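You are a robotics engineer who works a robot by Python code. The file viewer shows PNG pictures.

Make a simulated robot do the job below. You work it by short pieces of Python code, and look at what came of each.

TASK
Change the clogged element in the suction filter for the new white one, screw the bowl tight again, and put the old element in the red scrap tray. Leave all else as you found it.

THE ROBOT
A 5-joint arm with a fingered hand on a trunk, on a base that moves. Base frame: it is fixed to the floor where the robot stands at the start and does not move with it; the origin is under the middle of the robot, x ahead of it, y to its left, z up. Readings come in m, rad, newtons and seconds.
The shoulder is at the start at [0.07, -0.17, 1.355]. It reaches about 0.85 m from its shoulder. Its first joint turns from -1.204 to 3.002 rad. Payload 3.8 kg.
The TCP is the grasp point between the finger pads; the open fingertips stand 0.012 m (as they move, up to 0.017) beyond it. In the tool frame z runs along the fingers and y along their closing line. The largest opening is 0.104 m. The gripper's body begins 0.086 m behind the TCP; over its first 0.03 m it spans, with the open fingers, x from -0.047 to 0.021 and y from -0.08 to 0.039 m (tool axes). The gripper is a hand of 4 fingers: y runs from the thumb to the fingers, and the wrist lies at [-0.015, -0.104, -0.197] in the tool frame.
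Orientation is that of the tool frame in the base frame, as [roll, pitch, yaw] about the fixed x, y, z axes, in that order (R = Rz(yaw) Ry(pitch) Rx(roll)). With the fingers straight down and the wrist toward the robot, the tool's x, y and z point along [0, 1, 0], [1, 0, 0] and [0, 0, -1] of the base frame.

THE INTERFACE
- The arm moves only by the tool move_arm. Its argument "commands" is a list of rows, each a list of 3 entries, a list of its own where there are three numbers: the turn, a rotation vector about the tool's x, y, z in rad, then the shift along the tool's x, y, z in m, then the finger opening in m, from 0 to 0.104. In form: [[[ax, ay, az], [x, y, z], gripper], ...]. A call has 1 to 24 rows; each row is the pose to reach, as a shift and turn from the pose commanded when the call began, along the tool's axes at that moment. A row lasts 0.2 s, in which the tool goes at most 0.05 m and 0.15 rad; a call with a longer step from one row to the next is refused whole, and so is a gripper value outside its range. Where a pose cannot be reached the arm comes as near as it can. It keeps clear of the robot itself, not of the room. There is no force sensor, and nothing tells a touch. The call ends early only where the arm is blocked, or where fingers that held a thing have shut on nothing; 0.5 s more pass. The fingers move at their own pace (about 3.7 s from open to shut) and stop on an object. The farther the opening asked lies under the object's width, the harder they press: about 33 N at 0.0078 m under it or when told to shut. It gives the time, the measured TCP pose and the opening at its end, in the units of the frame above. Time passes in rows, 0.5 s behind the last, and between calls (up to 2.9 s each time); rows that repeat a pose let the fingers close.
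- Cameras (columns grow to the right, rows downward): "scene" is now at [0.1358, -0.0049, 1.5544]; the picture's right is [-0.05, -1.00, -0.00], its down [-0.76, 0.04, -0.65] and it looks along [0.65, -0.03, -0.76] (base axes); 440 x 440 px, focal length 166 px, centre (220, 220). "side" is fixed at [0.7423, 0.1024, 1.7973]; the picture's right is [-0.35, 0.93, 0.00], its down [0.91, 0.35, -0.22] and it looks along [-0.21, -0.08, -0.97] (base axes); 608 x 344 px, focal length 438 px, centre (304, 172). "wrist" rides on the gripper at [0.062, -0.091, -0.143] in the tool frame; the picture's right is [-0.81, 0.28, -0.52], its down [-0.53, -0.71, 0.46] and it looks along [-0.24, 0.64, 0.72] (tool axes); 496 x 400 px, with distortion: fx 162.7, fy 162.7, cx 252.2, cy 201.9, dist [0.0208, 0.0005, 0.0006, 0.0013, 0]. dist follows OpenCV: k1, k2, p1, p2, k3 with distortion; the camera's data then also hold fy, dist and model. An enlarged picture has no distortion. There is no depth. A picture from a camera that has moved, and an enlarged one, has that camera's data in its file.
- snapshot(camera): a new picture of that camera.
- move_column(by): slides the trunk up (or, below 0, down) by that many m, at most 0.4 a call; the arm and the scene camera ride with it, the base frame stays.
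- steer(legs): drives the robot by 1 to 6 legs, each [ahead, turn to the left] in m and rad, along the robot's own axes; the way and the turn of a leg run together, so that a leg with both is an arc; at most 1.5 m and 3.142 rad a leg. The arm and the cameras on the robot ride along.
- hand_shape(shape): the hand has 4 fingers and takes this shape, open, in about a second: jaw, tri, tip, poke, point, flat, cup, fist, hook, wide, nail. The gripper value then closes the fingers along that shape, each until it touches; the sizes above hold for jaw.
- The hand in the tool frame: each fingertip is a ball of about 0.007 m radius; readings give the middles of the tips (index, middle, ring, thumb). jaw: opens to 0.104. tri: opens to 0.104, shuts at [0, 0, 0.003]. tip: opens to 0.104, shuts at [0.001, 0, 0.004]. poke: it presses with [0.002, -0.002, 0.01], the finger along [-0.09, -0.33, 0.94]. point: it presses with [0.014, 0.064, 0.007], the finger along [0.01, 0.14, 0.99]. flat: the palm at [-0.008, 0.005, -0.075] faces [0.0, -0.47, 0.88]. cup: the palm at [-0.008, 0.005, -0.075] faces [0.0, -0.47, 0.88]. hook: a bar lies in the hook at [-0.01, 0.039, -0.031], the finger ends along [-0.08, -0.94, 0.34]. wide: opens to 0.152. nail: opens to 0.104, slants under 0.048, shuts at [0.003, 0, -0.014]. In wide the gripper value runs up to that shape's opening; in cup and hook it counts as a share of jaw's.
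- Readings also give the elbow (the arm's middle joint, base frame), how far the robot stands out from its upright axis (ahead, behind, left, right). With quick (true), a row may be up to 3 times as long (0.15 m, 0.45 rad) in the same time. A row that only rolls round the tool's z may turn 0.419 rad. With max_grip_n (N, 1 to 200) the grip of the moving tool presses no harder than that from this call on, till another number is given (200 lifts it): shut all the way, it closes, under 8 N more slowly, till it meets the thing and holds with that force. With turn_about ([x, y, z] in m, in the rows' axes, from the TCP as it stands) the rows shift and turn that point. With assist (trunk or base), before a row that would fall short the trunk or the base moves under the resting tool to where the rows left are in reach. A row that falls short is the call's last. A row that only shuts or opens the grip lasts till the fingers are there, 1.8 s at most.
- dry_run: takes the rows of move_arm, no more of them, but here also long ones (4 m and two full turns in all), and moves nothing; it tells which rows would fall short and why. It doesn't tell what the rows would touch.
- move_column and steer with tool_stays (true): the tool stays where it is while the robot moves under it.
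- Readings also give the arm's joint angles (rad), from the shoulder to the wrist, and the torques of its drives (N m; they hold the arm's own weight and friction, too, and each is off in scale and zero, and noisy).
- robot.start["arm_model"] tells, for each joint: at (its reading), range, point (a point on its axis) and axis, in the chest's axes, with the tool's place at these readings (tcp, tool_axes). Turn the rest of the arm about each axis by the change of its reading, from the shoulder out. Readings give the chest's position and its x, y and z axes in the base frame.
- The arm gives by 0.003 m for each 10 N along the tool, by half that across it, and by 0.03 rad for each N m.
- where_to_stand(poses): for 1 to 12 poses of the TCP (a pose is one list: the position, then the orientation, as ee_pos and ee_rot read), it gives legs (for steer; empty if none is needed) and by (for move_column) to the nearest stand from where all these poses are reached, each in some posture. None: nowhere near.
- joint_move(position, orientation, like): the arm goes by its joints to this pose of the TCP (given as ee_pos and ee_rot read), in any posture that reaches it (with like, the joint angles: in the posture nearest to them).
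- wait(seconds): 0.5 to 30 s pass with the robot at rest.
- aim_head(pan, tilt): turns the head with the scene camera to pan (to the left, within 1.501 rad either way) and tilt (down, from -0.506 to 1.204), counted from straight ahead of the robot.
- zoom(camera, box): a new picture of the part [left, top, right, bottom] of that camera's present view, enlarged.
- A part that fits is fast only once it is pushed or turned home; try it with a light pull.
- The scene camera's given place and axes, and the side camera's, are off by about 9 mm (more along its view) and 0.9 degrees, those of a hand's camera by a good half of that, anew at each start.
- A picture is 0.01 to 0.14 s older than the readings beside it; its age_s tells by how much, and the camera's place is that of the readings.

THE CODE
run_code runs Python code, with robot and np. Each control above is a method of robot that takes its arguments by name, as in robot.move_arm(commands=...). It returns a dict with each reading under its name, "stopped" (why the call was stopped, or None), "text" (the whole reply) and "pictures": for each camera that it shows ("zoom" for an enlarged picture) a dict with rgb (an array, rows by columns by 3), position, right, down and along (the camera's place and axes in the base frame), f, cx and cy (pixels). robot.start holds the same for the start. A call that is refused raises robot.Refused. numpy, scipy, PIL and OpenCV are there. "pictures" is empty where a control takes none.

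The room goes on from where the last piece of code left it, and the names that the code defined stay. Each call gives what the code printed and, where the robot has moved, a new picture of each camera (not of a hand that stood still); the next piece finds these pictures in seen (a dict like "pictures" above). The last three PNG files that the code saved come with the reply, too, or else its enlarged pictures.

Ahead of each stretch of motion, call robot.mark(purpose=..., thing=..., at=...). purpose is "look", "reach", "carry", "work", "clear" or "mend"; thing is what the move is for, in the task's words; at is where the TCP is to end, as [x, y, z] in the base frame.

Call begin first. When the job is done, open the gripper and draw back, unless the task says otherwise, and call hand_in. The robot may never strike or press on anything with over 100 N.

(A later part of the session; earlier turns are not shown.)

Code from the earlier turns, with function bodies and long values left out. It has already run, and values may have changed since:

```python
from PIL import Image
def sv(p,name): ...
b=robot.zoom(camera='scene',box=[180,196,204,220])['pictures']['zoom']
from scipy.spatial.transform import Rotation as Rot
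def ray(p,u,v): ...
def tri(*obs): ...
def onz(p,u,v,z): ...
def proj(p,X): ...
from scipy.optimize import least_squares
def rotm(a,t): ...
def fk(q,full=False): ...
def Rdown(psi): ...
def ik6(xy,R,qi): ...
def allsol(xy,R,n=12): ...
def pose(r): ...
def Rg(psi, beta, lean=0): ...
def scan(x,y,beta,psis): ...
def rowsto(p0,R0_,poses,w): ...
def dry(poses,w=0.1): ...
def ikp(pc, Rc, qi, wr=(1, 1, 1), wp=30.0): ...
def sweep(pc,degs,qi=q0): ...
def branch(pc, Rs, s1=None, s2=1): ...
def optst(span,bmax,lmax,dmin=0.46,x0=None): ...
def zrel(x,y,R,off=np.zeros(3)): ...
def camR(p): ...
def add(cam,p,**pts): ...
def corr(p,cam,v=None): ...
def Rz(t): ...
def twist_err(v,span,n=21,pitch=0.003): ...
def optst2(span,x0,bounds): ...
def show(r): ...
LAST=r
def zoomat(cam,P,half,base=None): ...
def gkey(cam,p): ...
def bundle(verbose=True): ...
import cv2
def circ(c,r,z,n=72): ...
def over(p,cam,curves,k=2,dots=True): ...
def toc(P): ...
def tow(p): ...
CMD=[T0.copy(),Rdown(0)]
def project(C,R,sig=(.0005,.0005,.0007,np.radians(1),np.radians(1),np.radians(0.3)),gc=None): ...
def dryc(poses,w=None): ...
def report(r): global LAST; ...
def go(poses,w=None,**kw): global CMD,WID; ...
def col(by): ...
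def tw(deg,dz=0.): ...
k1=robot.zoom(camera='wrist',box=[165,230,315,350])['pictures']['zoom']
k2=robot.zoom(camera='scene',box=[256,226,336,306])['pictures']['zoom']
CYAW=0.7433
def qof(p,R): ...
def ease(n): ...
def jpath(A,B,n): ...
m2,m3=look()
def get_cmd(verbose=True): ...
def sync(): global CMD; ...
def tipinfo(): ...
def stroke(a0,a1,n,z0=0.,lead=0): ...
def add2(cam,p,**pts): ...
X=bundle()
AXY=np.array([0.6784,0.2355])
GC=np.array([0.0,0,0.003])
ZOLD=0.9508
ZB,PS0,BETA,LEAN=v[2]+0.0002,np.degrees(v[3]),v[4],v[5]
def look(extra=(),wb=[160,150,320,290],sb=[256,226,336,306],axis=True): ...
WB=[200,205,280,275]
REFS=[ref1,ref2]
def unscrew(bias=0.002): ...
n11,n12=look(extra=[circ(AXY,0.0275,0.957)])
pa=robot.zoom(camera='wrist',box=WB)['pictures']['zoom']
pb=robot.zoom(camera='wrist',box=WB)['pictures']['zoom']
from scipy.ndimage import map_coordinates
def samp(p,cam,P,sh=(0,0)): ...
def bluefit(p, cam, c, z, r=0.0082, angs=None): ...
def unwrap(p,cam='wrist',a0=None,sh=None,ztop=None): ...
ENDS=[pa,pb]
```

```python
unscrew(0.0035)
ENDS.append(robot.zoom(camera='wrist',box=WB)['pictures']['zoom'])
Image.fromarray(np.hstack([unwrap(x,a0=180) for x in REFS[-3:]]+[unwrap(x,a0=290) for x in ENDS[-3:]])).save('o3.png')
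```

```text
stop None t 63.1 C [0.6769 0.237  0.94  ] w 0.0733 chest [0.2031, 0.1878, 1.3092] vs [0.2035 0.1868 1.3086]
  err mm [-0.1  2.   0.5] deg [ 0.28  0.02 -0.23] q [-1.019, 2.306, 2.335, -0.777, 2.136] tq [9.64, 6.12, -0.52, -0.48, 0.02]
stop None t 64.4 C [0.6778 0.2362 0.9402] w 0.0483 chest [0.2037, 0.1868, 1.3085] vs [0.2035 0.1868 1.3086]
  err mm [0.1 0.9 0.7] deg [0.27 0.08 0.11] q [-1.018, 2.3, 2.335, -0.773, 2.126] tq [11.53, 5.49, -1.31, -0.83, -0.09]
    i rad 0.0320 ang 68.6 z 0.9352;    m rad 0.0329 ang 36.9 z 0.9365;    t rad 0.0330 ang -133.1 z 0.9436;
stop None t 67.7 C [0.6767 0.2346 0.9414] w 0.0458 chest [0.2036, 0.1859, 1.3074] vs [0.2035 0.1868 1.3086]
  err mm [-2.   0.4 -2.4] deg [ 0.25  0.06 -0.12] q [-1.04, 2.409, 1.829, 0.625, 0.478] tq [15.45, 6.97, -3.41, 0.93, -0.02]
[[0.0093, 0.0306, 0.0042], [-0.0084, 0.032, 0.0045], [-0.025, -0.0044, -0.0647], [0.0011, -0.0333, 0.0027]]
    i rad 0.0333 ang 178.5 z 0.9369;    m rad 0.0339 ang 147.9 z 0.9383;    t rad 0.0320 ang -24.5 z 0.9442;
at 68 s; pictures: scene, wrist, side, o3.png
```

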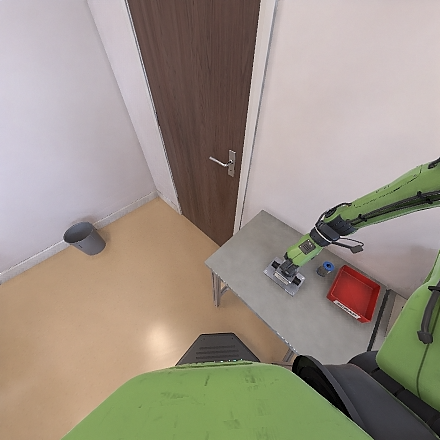

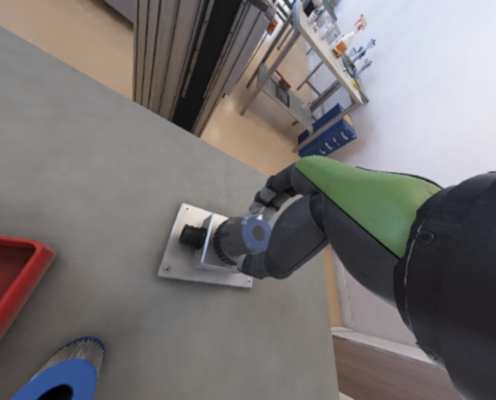

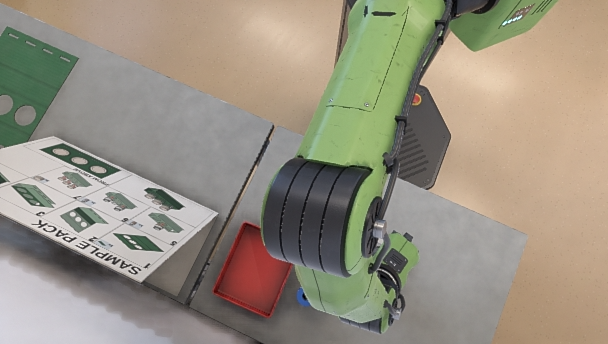

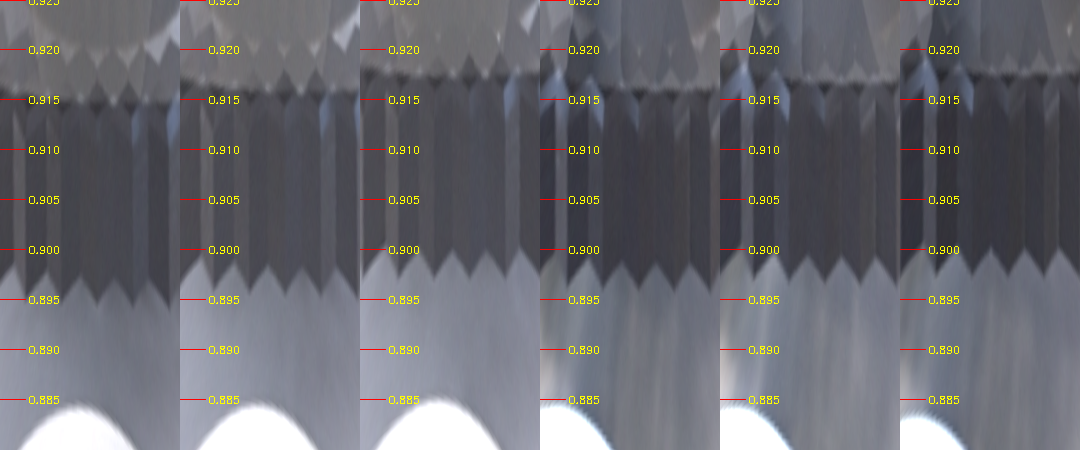

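```python
unscrew(0.0035)
ENDS.append(robot.zoom(camera='wrist',box=WB)['pictures']['zoom'])
Image.fromarray(np.hstack([unwrap(x,a0=180) for x in REFS[-3:]]+[unwrap(x,a0=290) for x in ENDS[-3:]])).save('o3.png')
```

```text
stop None t 71.8 C [0.6793 0.2362 0.9399] w 0.0722 chest [0.2026, 0.1876, 1.3084] vs [0.2035 0.1868 1.3086]
  err mm [ 1.1 -0.1  0.4] deg [-0.08 -0.32 -0.08] q [-1.019, 2.309, 2.337, -0.784, 2.136] tq [9.57, 5.86, -0.53, -0.48, 0.04]
stop None t 73.1 C [0.6792 0.2358 0.9399] w 0.0486 chest [0.2027, 0.1874, 1.3084] vs [0.2035 0.1868 1.3086]
  err mm [ 0.7 -0.3  0.4] deg [-0.15 -0.21  0.14] q [-1.018, 2.306, 2.337, -0.782, 2.129] tq [10.99, 6.35, -1.57, -0.82, 0.06]
    i rad 0.0332 ang 63.9 z 0.9349;    m rad 0.0325 ang 32.6 z 0.9370;    t rad 0.0338 ang -129.5 z 0.9434;
stop None t 76.5 C [0.6781 0.2348 0.9422] w 0.0471 chest [0.2036, 0.1861, 1.3084] vs [0.2035 0.1868 1.3086]
  err mm [-0.8 -0.4 -1.6] deg [ 0.07  0.16 -0.13] q [-1.042, 2.414, 1.829, 0.621, 0.48] tq [15.37, 6.76, -3.65, 0.72, -0.04]
[[0.0092, 0.0324, 0.0042], [-0.0086, 0.0323, 0.0045], [-0.0246, -0.0042, -0.0655], [-0.0013, -0.0326, 0.0032]]
    i rad 0.0336 ang 177.0 z 0.9375;    m rad 0.0331 ang 146.1 z 0.9390;    t rad 0.0325 ang -19.0 z 0.9447;
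at 76 s; pictures: scene, wrist, side, o3.png
```

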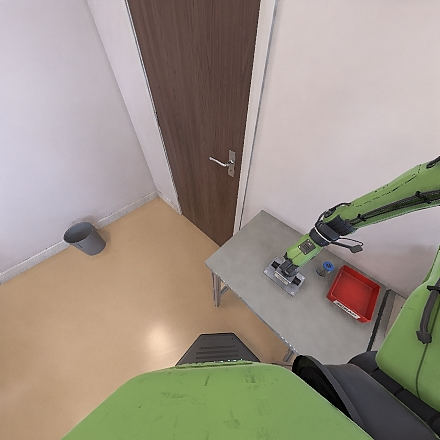

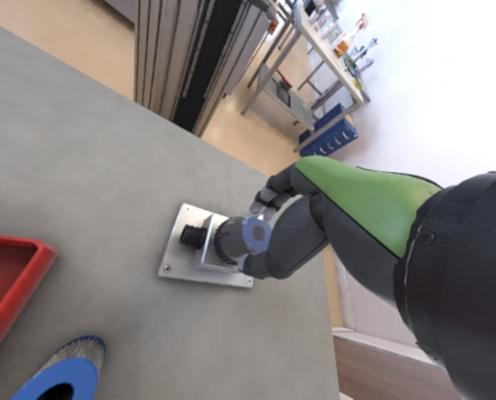

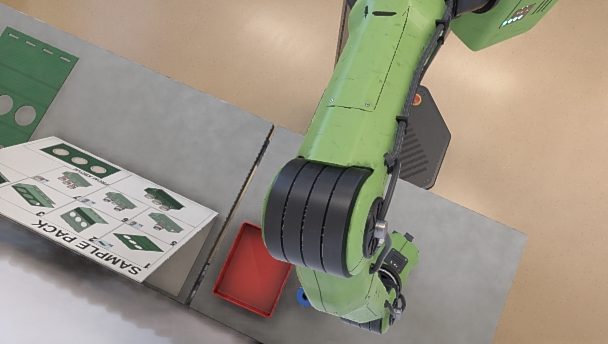

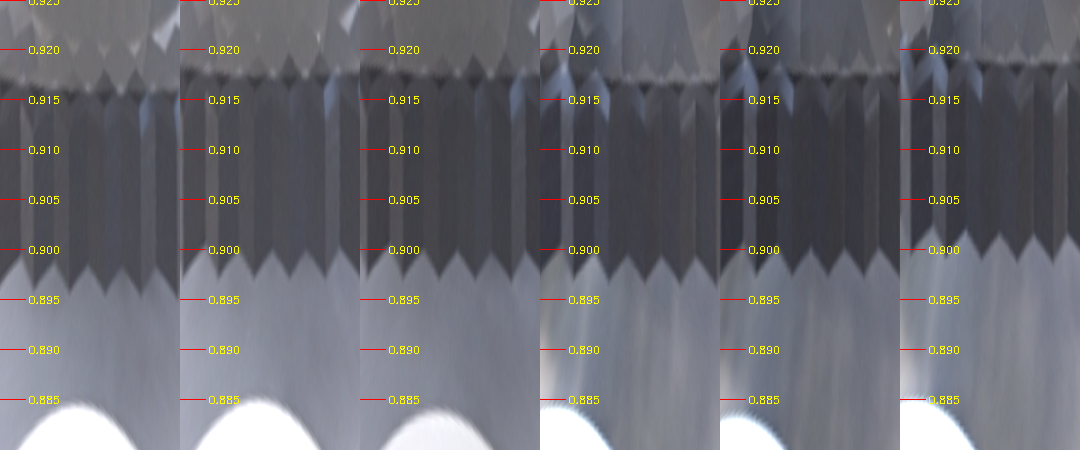

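```python
unscrew(0.0035)
ENDS.append(robot.zoom(camera='wrist',box=WB)['pictures']['zoom'])
Image.fromarray(np.hstack([unwrap(x,a0=180) for x in REFS[-3:]]+[unwrap(x,a0=290) for x in ENDS[-3:]])).save('o3.png')
Image.fromarray(np.hstack([REFS[-1]['rgb'],ENDS[-1]['rgb']]).astype(np.uint8)).save('o2.png')
```

```text
stop None t 80.7 C [0.6767 0.2362 0.9401] w 0.0711 chest [0.2031, 0.1863, 1.3086] vs [0.2035 0.1868 1.3086]
  err mm [-0.8  1.7  0.6] deg [ 0.24 -0.1   0.07] q [-1.018, 2.307, 2.337, -0.775, 2.135] tq [9.63, 6.02, -0.51, -0.52, 0.03]
stop None t 82.0 C [0.6789 0.2358 0.9397] w 0.0484 chest [0.2032, 0.1865, 1.3085] vs [0.2035 0.1868 1.3086]
  err mm [ 0.6 -0.2  0.2] deg [ 0.29 -0.09  0.13] q [-1.016, 2.3, 2.335, -0.773, 2.126] tq [11.29, 5.54, -0.93, -0.62, -0.03]
    i rad 0.0326 ang 65.1 z 0.9355;    m rad 0.0333 ang 35.8 z 0.9375;    t rad 0.0336 ang -129.6 z 0.9439;
stop None t 85.4 C [0.6773 0.2341 0.9418] w 0.0464 chest [0.2038, 0.1865, 1.308] vs [0.2035 0.1868 1.3086]
  err mm [-1.9 -0.4 -2. ] deg [0.33 0.04 0.18] q [-1.042, 2.409, 1.826, 0.628, 0.475] tq [15.85, 6.92, -2.74, 0.87, 0.03]
[[0.0086, 0.0312, 0.0035], [-0.0087, 0.032, 0.0039], [-0.0256, -0.0049, -0.0649], [0.0006, -0.0327, 0.0033]]
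    i rad 0.0332 ang 178.2 z 0.9381;    m rad 0.0332 ang 148.0 z 0.9394;    t rad 0.0322 ang -23.6 z 0.9440;
at 85 s; pictures: scene, wrist, side, o3.png, o2.png
```

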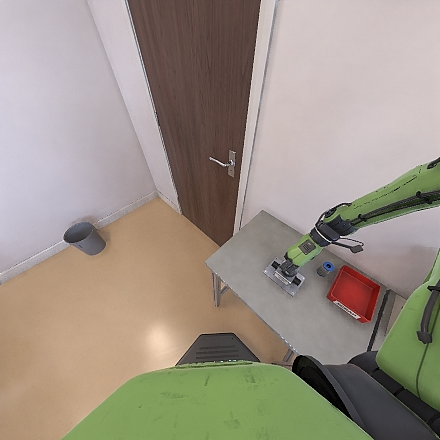

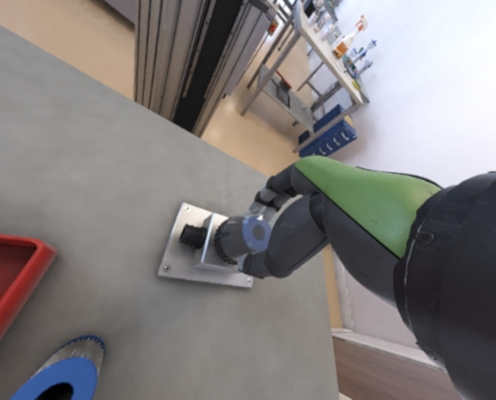

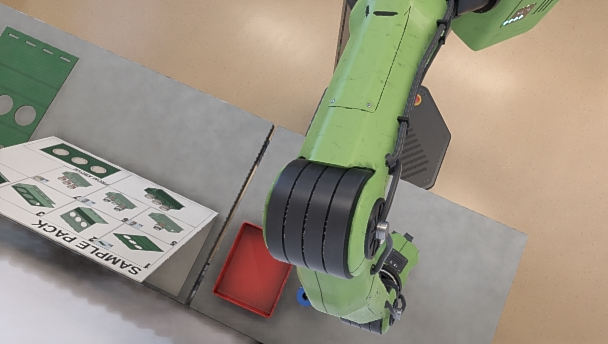

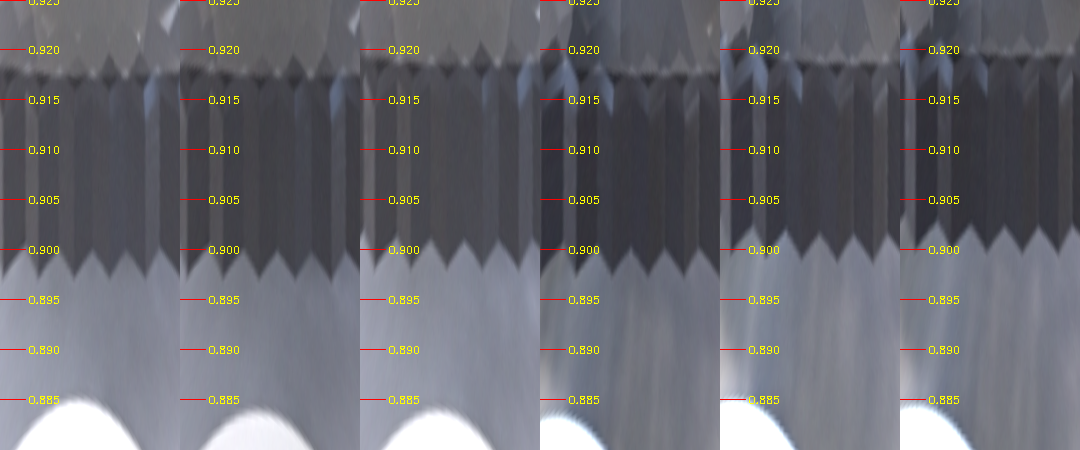

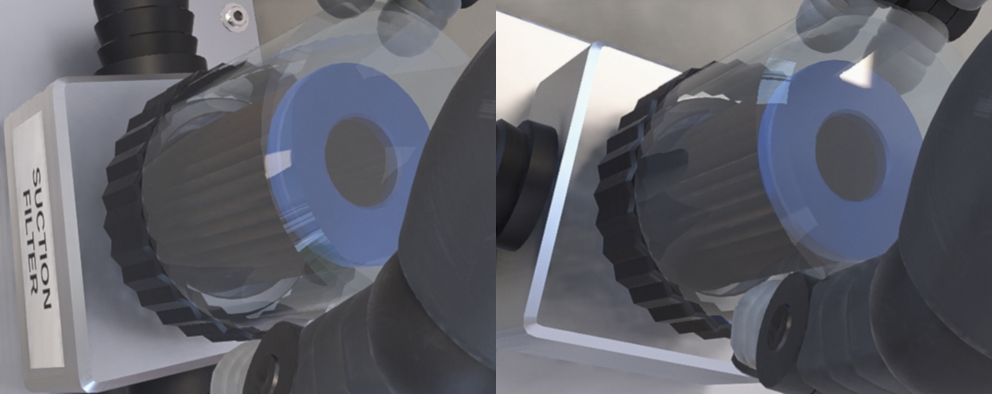

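```python
unscrew(0.0035)
ENDS.append(robot.zoom(camera='wrist',box=WB)['pictures']['zoom'])
Image.fromarray(np.hstack([unwrap(x,a0=180) for x in REFS[-3:]]+[unwrap(x,a0=290) for x in ENDS[-3:]])).save('o3.png')
```

```text
stop None t 89.5 C [0.6789 0.2353 0.9393] w 0.0744 chest [0.2033, 0.1866, 1.3089] vs [0.2035 0.1868 1.3086]
  err mm [ 0.3 -0.6 -0.2] deg [ 0.36 -0.14 -0.09] q [-1.016, 2.299, 2.334, -0.771, 2.128] tq [9.78, 6.31, -0.65, -0.33, -0.04]
stop None t 90.8 C [0.679  0.2352 0.9392] w 0.0481 chest [0.2041, 0.187, 1.3079] vs [0.2035 0.1868 1.3086]
  err mm [ 0.2 -0.6 -0.3] deg [ 0.24 -0.1   0.13] q [-1.014, 2.297, 2.332, -0.77, 2.122] tq [10.98, 5.35, -0.65, -0.68, -0.07]
    i rad 0.0322 ang 65.5 z 0.9351;    m rad 0.0317 ang 34.6 z 0.9366;    t rad 0.0342 ang -129.9 z 0.9420;
stop None t 94.1 C [0.6798 0.2356 0.9434] w 0.046 chest [0.2038, 0.1871, 1.3069] vs [0.2035 0.1868 1.3086]
  err mm [ 1.  -1.  -0.4] deg [ 0.31 -0.04  0.06] q [-1.037, 2.412, 1.827, 0.627, 0.478] tq [12.01, 6.03, -2.53, 0.53, 0.06]
[[0.0102, 0.0299, 0.003], [-0.008, 0.0305, 0.0036], [-0.0253, -0.0034, -0.0654], [-0.0028, -0.0351, 0.0032]]
    i rad 0.0300 ang 178.8 z 0.9400;    m rad 0.0304 ang 143.7 z 0.9413;    t rad 0.0364 ang -14.4 z 0.9462;
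at 94 s; pictures: scene, wrist, side, o3.png
```

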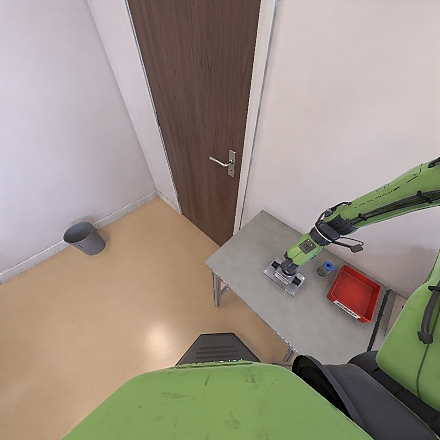

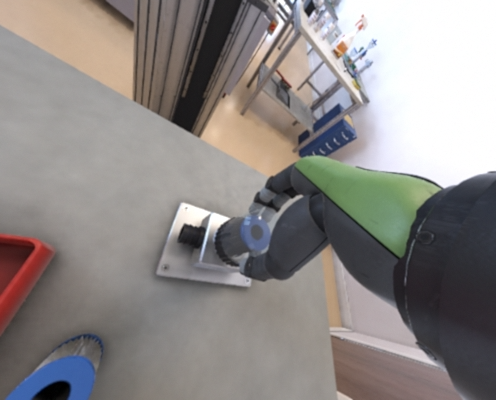

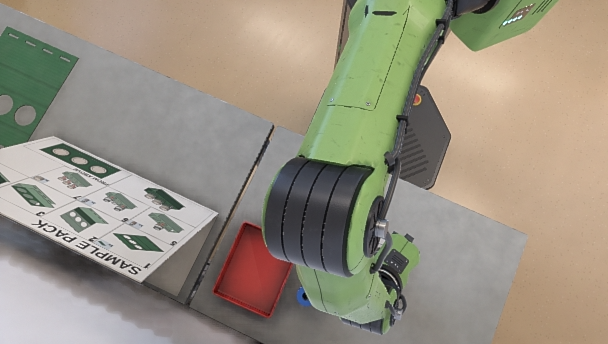

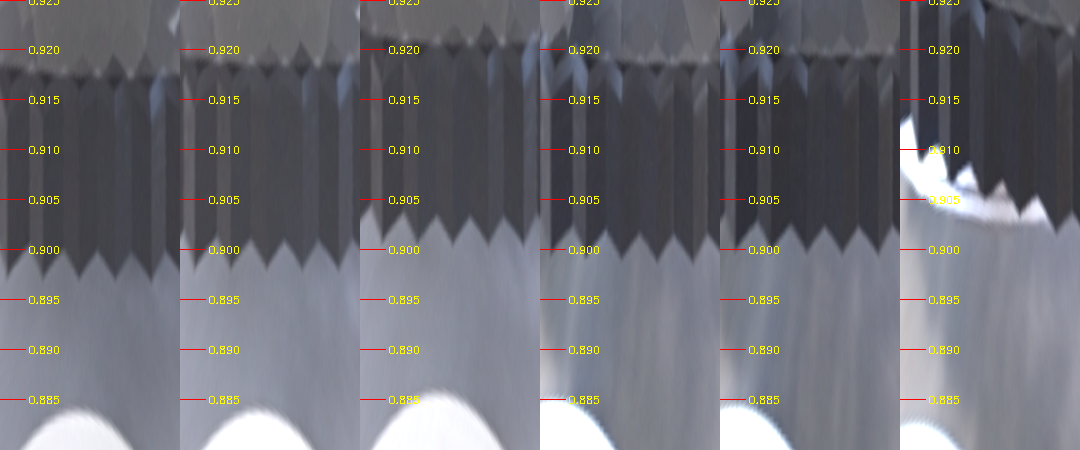

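```python
w_,s_=look(extra=[circ(AXY,0.0295,0.9025),circ(AXY,0.0295,0.9225),circ(AXY,0.027,0.968)],wb=[195,190,295,275],sb=[272,248,312,288])
```

```text
at 94 s; pictures: o1.png, o2.png
```

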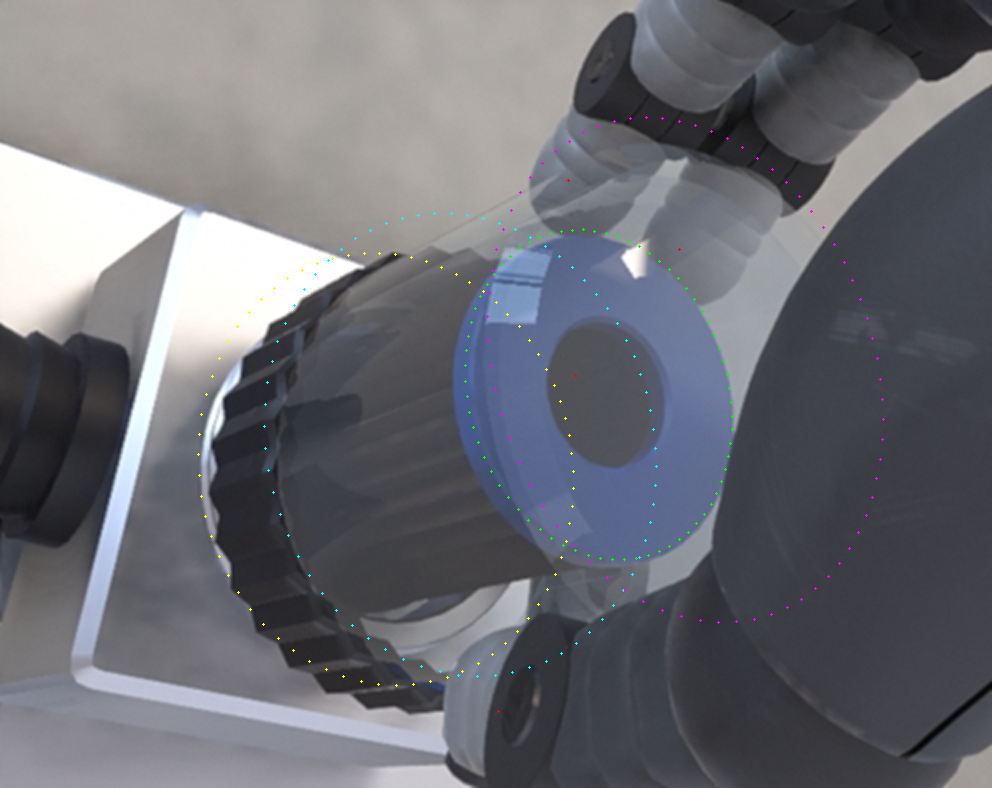

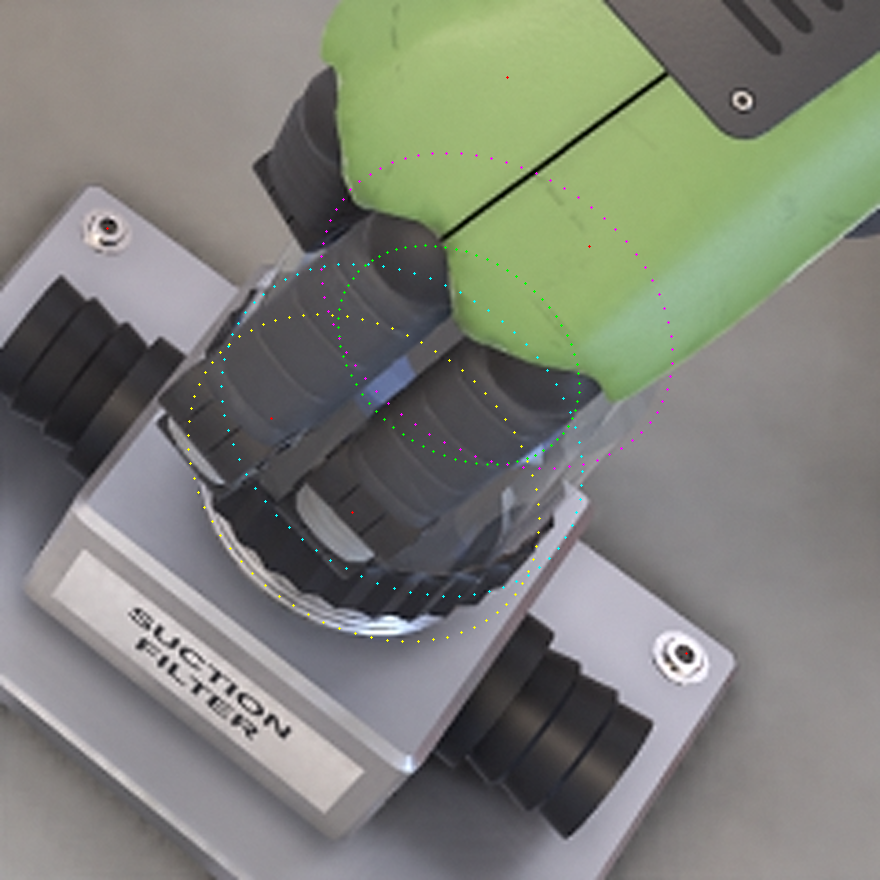

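```python
ZT=0.8455
for ps in (118,100,80,60):
    print('psi',ps);ys=np.arange(0.04,0.46,0.04);print('     ',' '.join('%6.2f'%y for y in ys))
    for x in np.arange(0.54,0.85,0.04):
        print('%5.2f'%x,' '.join('%6.3f'%zrel(*toc([x,y,1])[:2],Rg(np.radians(ps),BETA,LEAN),GC)[0] for y in ys))
for nm,P in (('filter',[*AXY,1]),('new',X['new']),('tray',[0.778,0.008,1])):
    for bd in (0,3):
        print(nm,bd,toc(P)[:2].round(3),[(ps,round(float(zrel(*toc(P)[:2],Rg(np.radians(ps),np.radians(bd)),GC)[0]),3)) for ps in range(-30,100,10)])
k2c=corr(k2,'scene');k1c=corr(k1,'wrist')
cs=[circ(X['new'],0.019,X['new'][2]),circ(X['new'],0.019,ZT)]
Image.fromarray(np.hstack([over(k1,'wrist',cs,3)[600:1050,980:1488],over(b,'scene',cs,2)[230:680,200:700],over(n12,'scene',cs,4)[720:1170,1300:1760]])).save('o1.png')
```

```text
psi 118
        0.04   0.08   0.12   0.16   0.20   0.24   0.28   0.32   0.36   0.40   0.44
 0.54    nan    nan    nan    nan    nan -0.336    nan    nan    nan    nan    nan
 0.58    nan    nan    nan    nan    nan -0.358    nan    nan    nan    nan    nan
 0.62    nan    nan    nan    nan    nan -0.368    nan    nan    nan    nan    nan
 0.66    nan    nan    nan    nan    nan -0.368    nan    nan    nan    nan    nan
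 0.70    nan    nan    nan    nan    nan -0.360 -0.278    nan    nan    nan    nan
 0.74    nan    nan    nan    nan    nan -0.342 -0.257    nan    nan    nan    nan
 0.78    nan    nan    nan    nan    nan -0.313 -0.210    nan    nan    nan    nan
 0.82    nan    nan    nan    nan -0.327 -0.265    nan    nan    nan    nan    nan
psi 100
        0.04   0.08   0.12   0.16   0.20   0.24   0.28   0.32   0.36   0.40   0.44
 0.54    nan    nan    nan    nan -0.396 -0.339    nan    nan    nan    nan    nan
 0.58    nan    nan    nan    nan -0.408 -0.357 -0.265    nan    nan    nan    nan
 0.62    nan    nan    nan    nan -0.412 -0.364 -0.286    nan    nan    nan    nan
 0.66    nan    nan    nan    nan -0.409 -0.363 -0.290    nan    nan    nan    nan
 0.70    nan    nan    nan    nan -0.399 -0.353 -0.281    nan    nan    nan    nan
 0.74    nan    nan    nan    nan -0.381 -0.334 -0.257    nan    nan    nan    nan
 0.78    nan    nan    nan -0.388 -0.354 -0.304 -0.209    nan    nan    nan    nan
 0.82    nan    nan    nan -0.352 -0.315 -0.254    nan    nan    nan    nan    nan
psi 80
        0.04   0.08   0.12   0.16   0.20   0.24   0.28   0.32   0.36   0.40   0.44
 0.54    nan    nan    nan    nan -0.390    nan    nan    nan    nan    nan    nan
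 0.58    nan    nan    nan    nan -0.403 -0.356 -0.282    nan    nan    nan    nan
 0.62    nan    nan    nan    nan -0.408 -0.365 -0.300    nan    nan    nan    nan
 0.66    nan    nan    nan -0.438 -0.407 -0.365 -0.304    nan    nan    nan    nan
 0.70    nan    nan    nan -0.429 -0.398 -0.357 -0.297    nan    nan    nan    nan
 0.74    nan    nan    nan -0.413 -0.383 -0.341 -0.278    nan    nan    nan    nan
 0.78    nan    nan -0.413 -0.390 -0.359 -0.314 -0.245    nan    nan    nan    nan
 0.82    nan -0.398 -0.382 -0.358 -0.324 -0.274 -0.179    nan    nan    nan    nan
psi 60
        0.04   0.08   0.12   0.16   0.20   0.24   0.28   0.32   0.36   0.40   0.44
 0.54    nan    nan    nan    nan    nan    nan    nan    nan    nan    nan    nan
 0.58    nan    nan    nan    nan -0.395 -0.348    nan    nan    nan    nan    nan
 0.62    nan    nan    nan -0.439 -0.404 -0.361 -0.304    nan    nan    nan    nan
 0.66    nan    nan    nan -0.438 -0.405 -0.366 -0.313 -0.224    nan    nan    nan
 0.70    nan    nan -0.456 -0.431 -0.401 -0.362 -0.311 -0.230    nan    nan    nan
 0.74    nan -0.460 -0.442 -0.418 -0.389 -0.351 -0.300 -0.218    nan    nan    nan
 0.78 -0.451 -0.439 -0.422 -0.399 -0.370 -0.332 -0.279 -0.187    nan    nan    nan
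 0.82 -0.422 -0.411 -0.395 -0.372 -0.342 -0.302 -0.243    nan    nan    nan    nan
filter 0 [ 0.383 -0.286] [(-30, nan), (-20, -0.551), (-10, -0.356), (0, -0.349), (10, -0.354), (20, -0.361), (30, -0.366), (40, -0.368), (50, -0.366), (60, -0.361), (70, -0.354), (80, -0.347), (90, -0.34)]
filter 3 [ 0.383 -0.286] [(-30, nan), (-20, -0.619), (-10, -0.374), (0, -0.362), (10, -0.362), (20, -0.365), (30, -0.368), (40, -0.369), (50, -0.367), (60, -0.364), (70, -0.359), (80, -0.353), (90, -0.349)]
new 0 [ 0.39  -0.446] [(-30, nan), (-20, -0.423), (-10, -0.425), (0, -0.427), (10, -0.427), (20, -0.423), (30, -0.416), (40, -0.407), (50, -0.397), (60, -0.386), (70, -0.375), (80, -0.367), (90, -0.363)]
new 3 [ 0.39  -0.446] [(-30, nan), (-20, -0.432), (-10, -0.429), (0, -0.429), (10, -0.428), (20, -0.424), (30, -0.418), (40, -0.411), (50, -0.402), (60, -0.394), (70, -0.386), (80, -0.38), (90, nan)]
tray 0 [ 0.302 -0.52 ] [(-30, -0.493), (-20, -0.5), (-10, -0.5), (0, -0.496), (10, -0.488), (20, -0.478), (30, -0.466), (40, -0.453), (50, -0.441), (60, -0.429), (70, nan), (80, nan), (90, nan)]
tray 3 [ 0.302 -0.52 ] [(-30, -0.486), (-20, -0.491), (-10, -0.493), (0, -0.49), (10, -0.484), (20, -0.476), (30, -0.467), (40, -0.457), (50, -0.447), (60, nan), (70, nan), (80, nan), (90, nan)]
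at 94 s; pictures: o1.png
```

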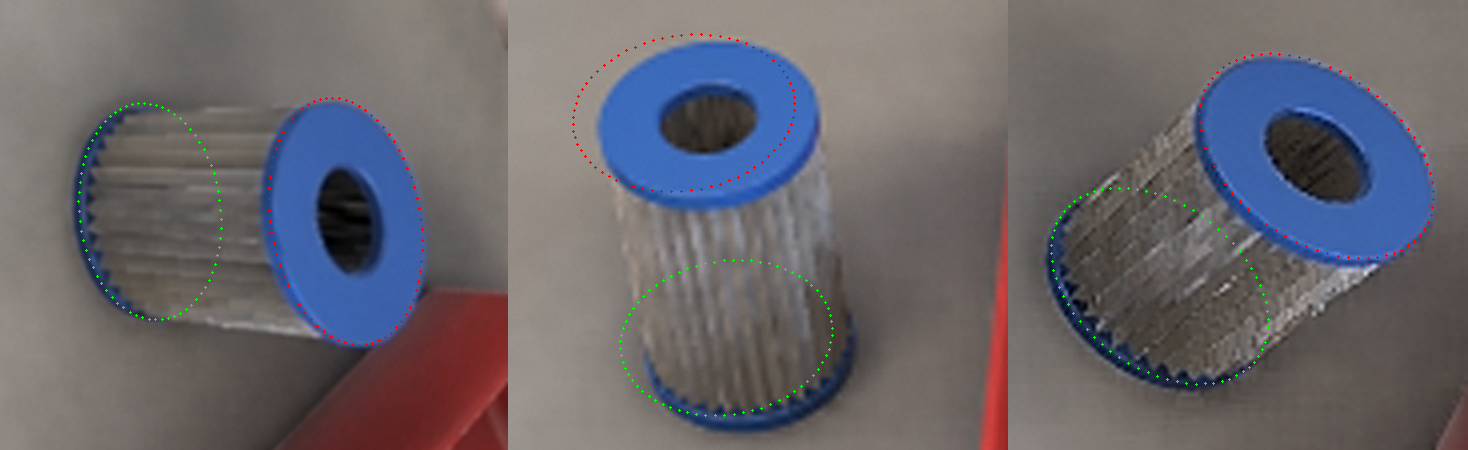

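```python
ZT=0.843
PARK=np.array([0.566,0.232])
robot.mark(purpose='carry',thing='bowl',at=[0.566,0.232,0.885])
def onman(xyw,R,gc=None):
    # pose on the arm's reachable set with the grip centre over the base-frame point xyw
    gc=GC if gc is None else gc
    c=toc([*xyw,1])[:2];z,q=zrel(*c,R,gc)
    if q is None: raise ValueError('no solution')
    return project(np.r_[c,z],R,sig=(1e-5,1e-5,1e-3,1e-5,1e-5,1e-5),gc=gc)[:2]
Cc=CMD[0]+CMD[1]@GC
A_=project(Cc+Rz(-CYAW)@np.array([-0.003,0.0,0.001]),CMD[1],sig=(.0002,.0002,.002,.003,.003,.003));print(A_[2])
print(dryc([A_[:2]]))
r=go([A_[:2]])
r=col(0.062);print(r['fingertips'])
p,R=pose(r);c=p+R@GC
w_,s_=look(extra=[circ(AXY,0.0295,c[2]-0.0405),circ(AXY,0.0295,c[2]-0.0205),circ(AXY,0.027,c[2]+0.025)],wb=[180,185,300,295],sb=[264,240,316,292])
```

```text
[ 1.75543223e-05  1.38990798e-05 -1.50579830e-03  6.71581529e-04
  3.90207814e-04 -1.27443474e-04]
every row is in reach
stop None t 94.7 C [0.6744 0.2367 0.9442] w 0.046 chest [0.2036, 0.187, 1.3069] vs [0.2035 0.1868 1.3086]
  err mm [-0.   1.4  0.9] deg [ 0.14 -0.06 -0.06] q [-1.035, 2.414, 1.84, 0.614, 0.482] tq [12.36, 6.25, -2.11, 0.38, 0.02]
stop None t 95.8 C [0.6747 0.2365 1.0058] w 0.0463 chest [0.2031, 0.187, 1.372] vs [0.2035 0.1868 1.3706]
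  err mm [0.  1.1 0.5] deg [ 0.04 -0.12 -0.02] q [-1.038, 2.412, 1.841, 0.609, 0.478] tq [11.45, 5.09, -2.24, 0.37, -0.02]
[[0.0087, 0.0295, 0.0037], [-0.0083, 0.0303, 0.0039], [-0.0253, -0.0034, -0.0654], [-0.0007, -0.0355, 0.0027]]
at 96 s; pictures: scene, wrist, side, o1.png, o2.png
```

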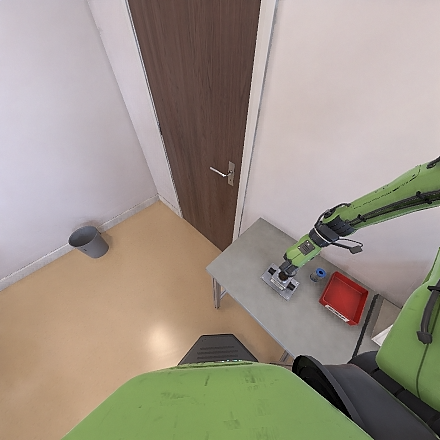

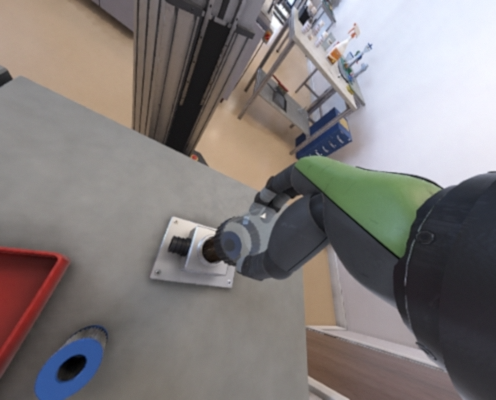

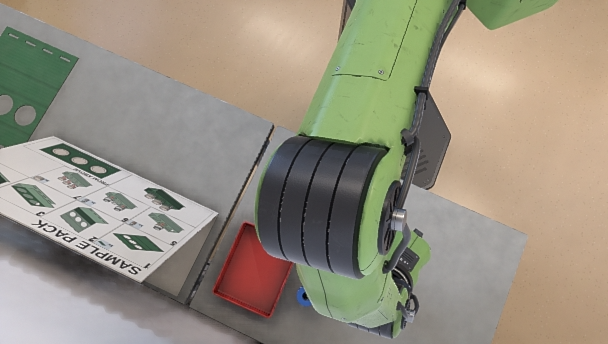

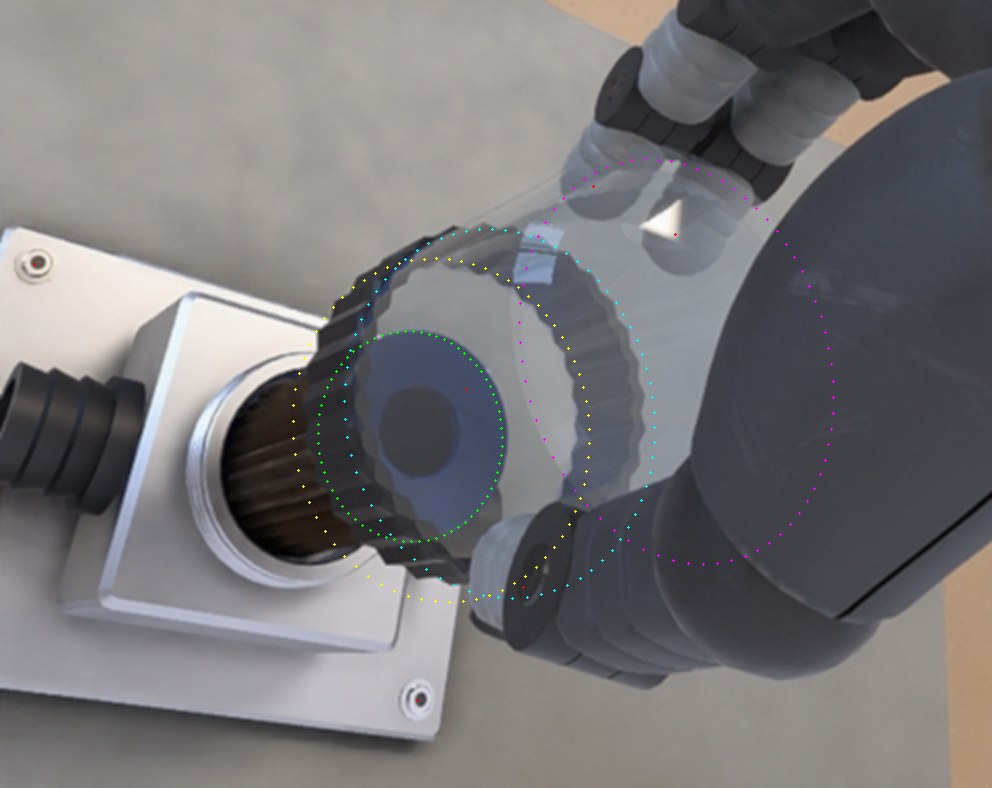

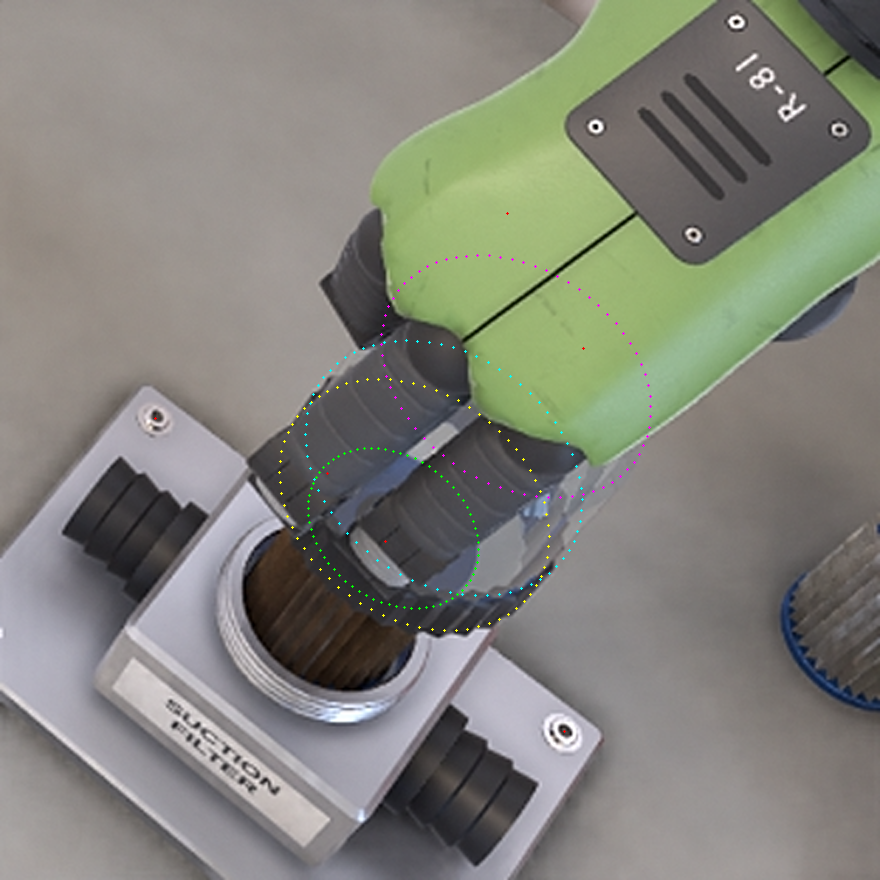

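```python
def ring(v,r,h,n=360):
    Rr=Rot.from_rotvec([v[3],v[4],0]).as_matrix();return circ([0,0],r,h,n)@Rr.T+v[:3]
def ringres(v,obs):
    Rr=Rot.from_rotvec([v[3],v[4],0]).as_matrix();out=[]
    for pc,r,h,pts in obs:
        for u,w in pts:
            o,dd=ray(pc,u,w);o=Rr.T@(o-v[:3]);dd=Rr.T@dd
            if h is None:   # silhouette of the wall
                out.append(abs(o[0]*dd[1]-o[1]*dd[0])/np.hypot(dd[0],dd[1])-r)
            else:
                x=o+dd*(h-o[2])/dd[2];out.append(np.hypot(x[0],x[1])-r)
    return np.array(out)
def tipres(v,r,rd=None):
    rd=rd or LAST
    p,R=pose(rd);tp=(np.array(rd['fingertips'])@R.T+p)[[0,1,3]];Rr=Rot.from_rotvec([v[3],v[4],0]).as_matrix()
    x=(tp-v[:3])@Rr;return np.hypot(x[:,0],x[:,1])-r
H=lambda L:[(u/2,v/2) for u,v in L]
wc,scn=corr(w_,'wrist'),corr(s_,'scene')
obs=[(wc,0.0292,0,H([(303,375),(318,335),(337,305),(380,560),(415,577),(450,585)])),
     (wc,0.0288,0,H([(440,265),(475,272),(505,287),(540,322),(560,355),(574,390),(578,425),(573,460)])),
     (wc,0.0285,0.020,H([(490,226),(565,255),(595,285),(620,322),(636,365),(644,405),(641,445),(630,480)])),
     (wc,0.027,None,H([(500,202),(560,175)])),
     (scn,0.0292,0,H([(410,629),(440,635),(470,634),(500,625),(525,606)])),(scn,0.0292,None,H([(328,380),(560,562)])),(scn,0.027,None,H([(600,515),(635,470)]))]
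s=least_squares(lambda v:np.r_[ringres(v,obs),tipres(v,0.0329)],np.r_[AXY,0.965,0,0]);vb=s.x
print(vb[:3].round(4),np.degrees(vb[3:]).round(1),(s.fun*1000).round(1))
cs=[ring(vb,0.0295,0,72),ring(vb,0.0285,0.02,72),ring(vb,0.027,0.065,72)]
Image.fromarray(over(w_,'wrist',cs)).save('o1.png');Image.fromarray(over(s_,'scene',cs)).save('o2.png')
```

```text
[0.6774 0.235  0.9641] [-0.3 -1.9] [-1.5 -1.5 -1.3 -2.1 -1.8 -1.2 -1.1 -0.7 -0.5 -0.6 -0.6 -0.2 -0.4 -1.2
  0.5  0.5  0.2  0.2  0.   0.3 -0.2 -0.8  0.6 -0.5 -0.9 -0.4 -0.1  0.3
  0.4 -0.4 -0.5  1.2  0.3 -0.9  0.3  1. ]
at 96 s; pictures: o1.png, o2.png
```

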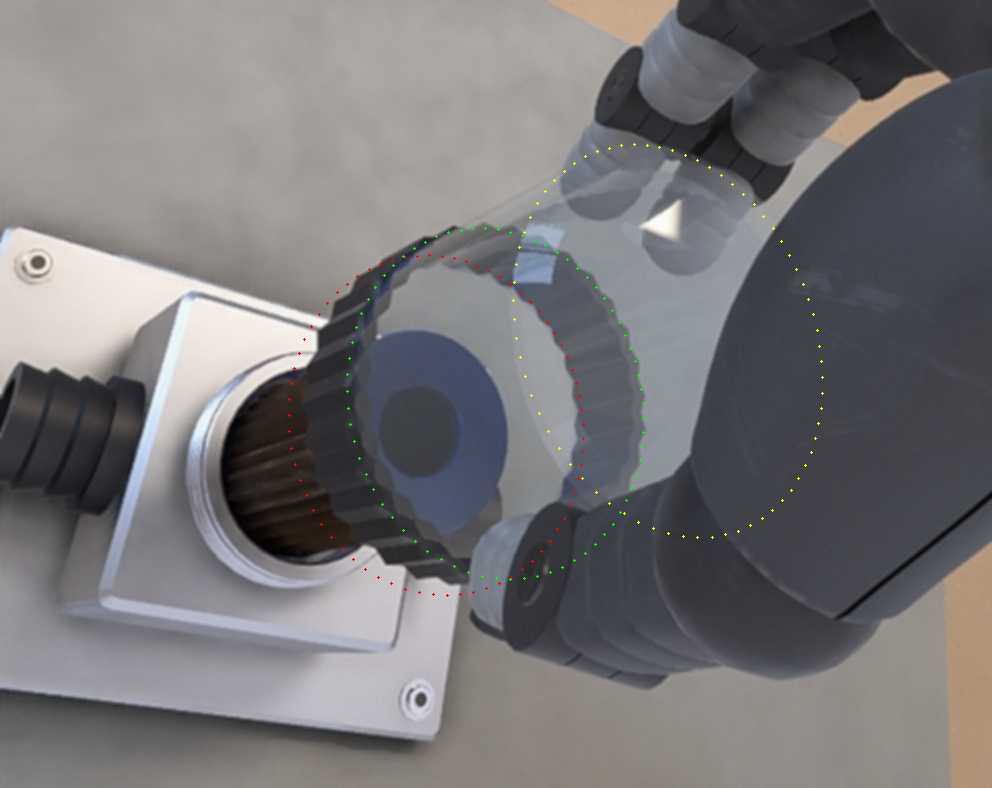

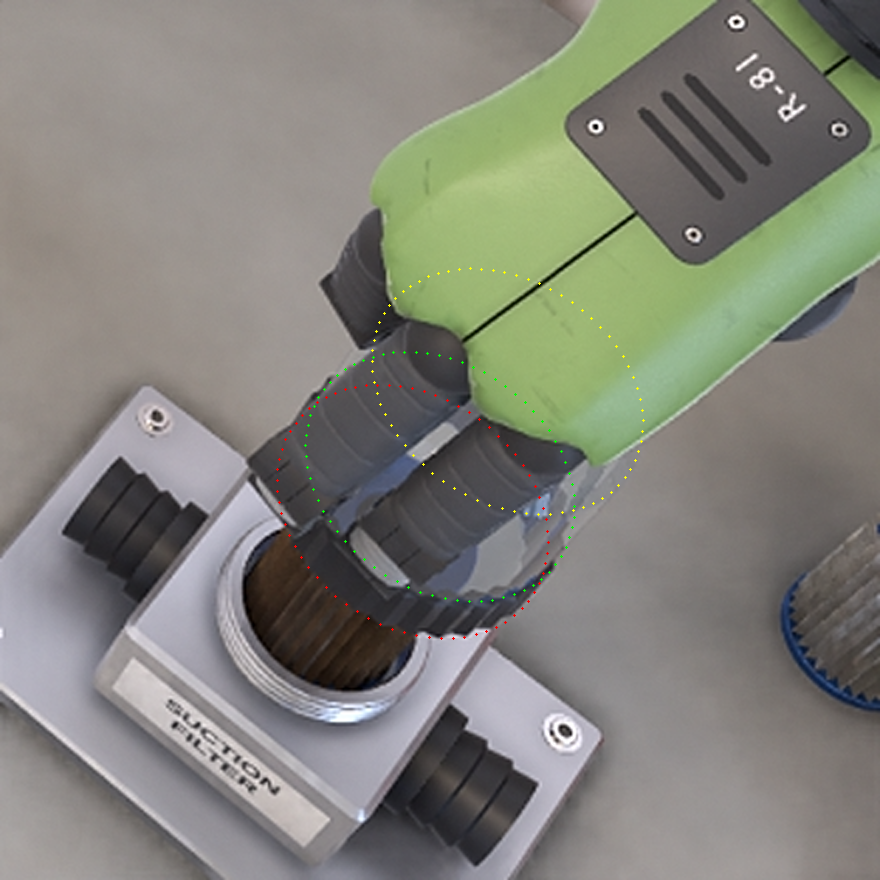

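```python
sync()
def cpath(xy0,R0_,xy1,R1,n,gc=None):
    rv=Rot.from_matrix(R1@R0_.T).as_rotvec()
    return [onman(np.array(xy0)*(1-s)+np.array(xy1)*s,Rot.from_rotvec(rv*s).as_matrix()@R0_,gc) for s in ease(n)]
def cnow(gc=None): return tow(CMD[0]+CMD[1]@(GC if gc is None else gc))
def wrot(rv): return Rot.from_rotvec(Rz(-CYAW)@np.array(rv)).as_matrix()
R1=Rz(np.radians(-14))@wrot([0,np.radians(1.5),0])@CMD[1]
path=cpath(cnow()[:2],CMD[1],PARK,R1,8)
for p,R in path: print(tow(p+R@GC).round(4),qof(p,R).round(2))
t=dryc(path);print(t)
if t.startswith('every'):
    r=go(path)
    dz=ZT+0.041+0.004-(pose(r)[0]+pose(r)[1]@GC)[2];print(dz)
    p,R=pose(r);c=p+R@GC
    w_,s_=look(extra=[circ(c,0.029,ZT)],wb=[140,140,340,310],sb=[240,240,330,330])
```

```text
cmd - mine mm [-0.2  0.1  0.1] deg [-0.  0. -0.] | meas - cmd [0.3 0.9 0.4] fit 0.0011
[0.666  0.2353 1.004 ] [-1.03  2.41  1.88  0.57  0.49]
[0.653  0.2349 1.0027] [-1.03  2.39  1.93  0.52  0.51]
[0.6374 0.2344 1.0017] [-1.02  2.38  1.99  0.46  0.54]
[0.6206 0.2338 1.0014] [-1.01  2.36  2.06  0.38  0.56]
[0.6037 0.2332 1.0021] [-1.01  2.34  2.12  0.31  0.59]
[0.5882 0.2327 1.0036] [-1.    2.32  2.18  0.25  0.61]
[0.5752 0.2323 1.0055] [-1.    2.31  2.23  0.19  0.63]
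[0.566  0.232  1.0073] [-0.99  2.3   2.27  0.15  0.64]
every row is in reach
stop None t 97.8 C [0.5659 0.2312 1.0077] w 0.0463 chest [0.2033, 0.1854, 1.3706] vs [0.2035 0.1868 1.3706]
  err mm [-0.6 -0.5  0.4] deg [ 0.07 -0.09  0.1 ] q [-0.991, 2.3, 2.267, 0.154, 0.641] tq [10.04, 5.45, -0.3, 0.52, -0.05]
-0.11971842666738308
at 98 s; pictures: scene, wrist, side, o1.png, o2.png
```

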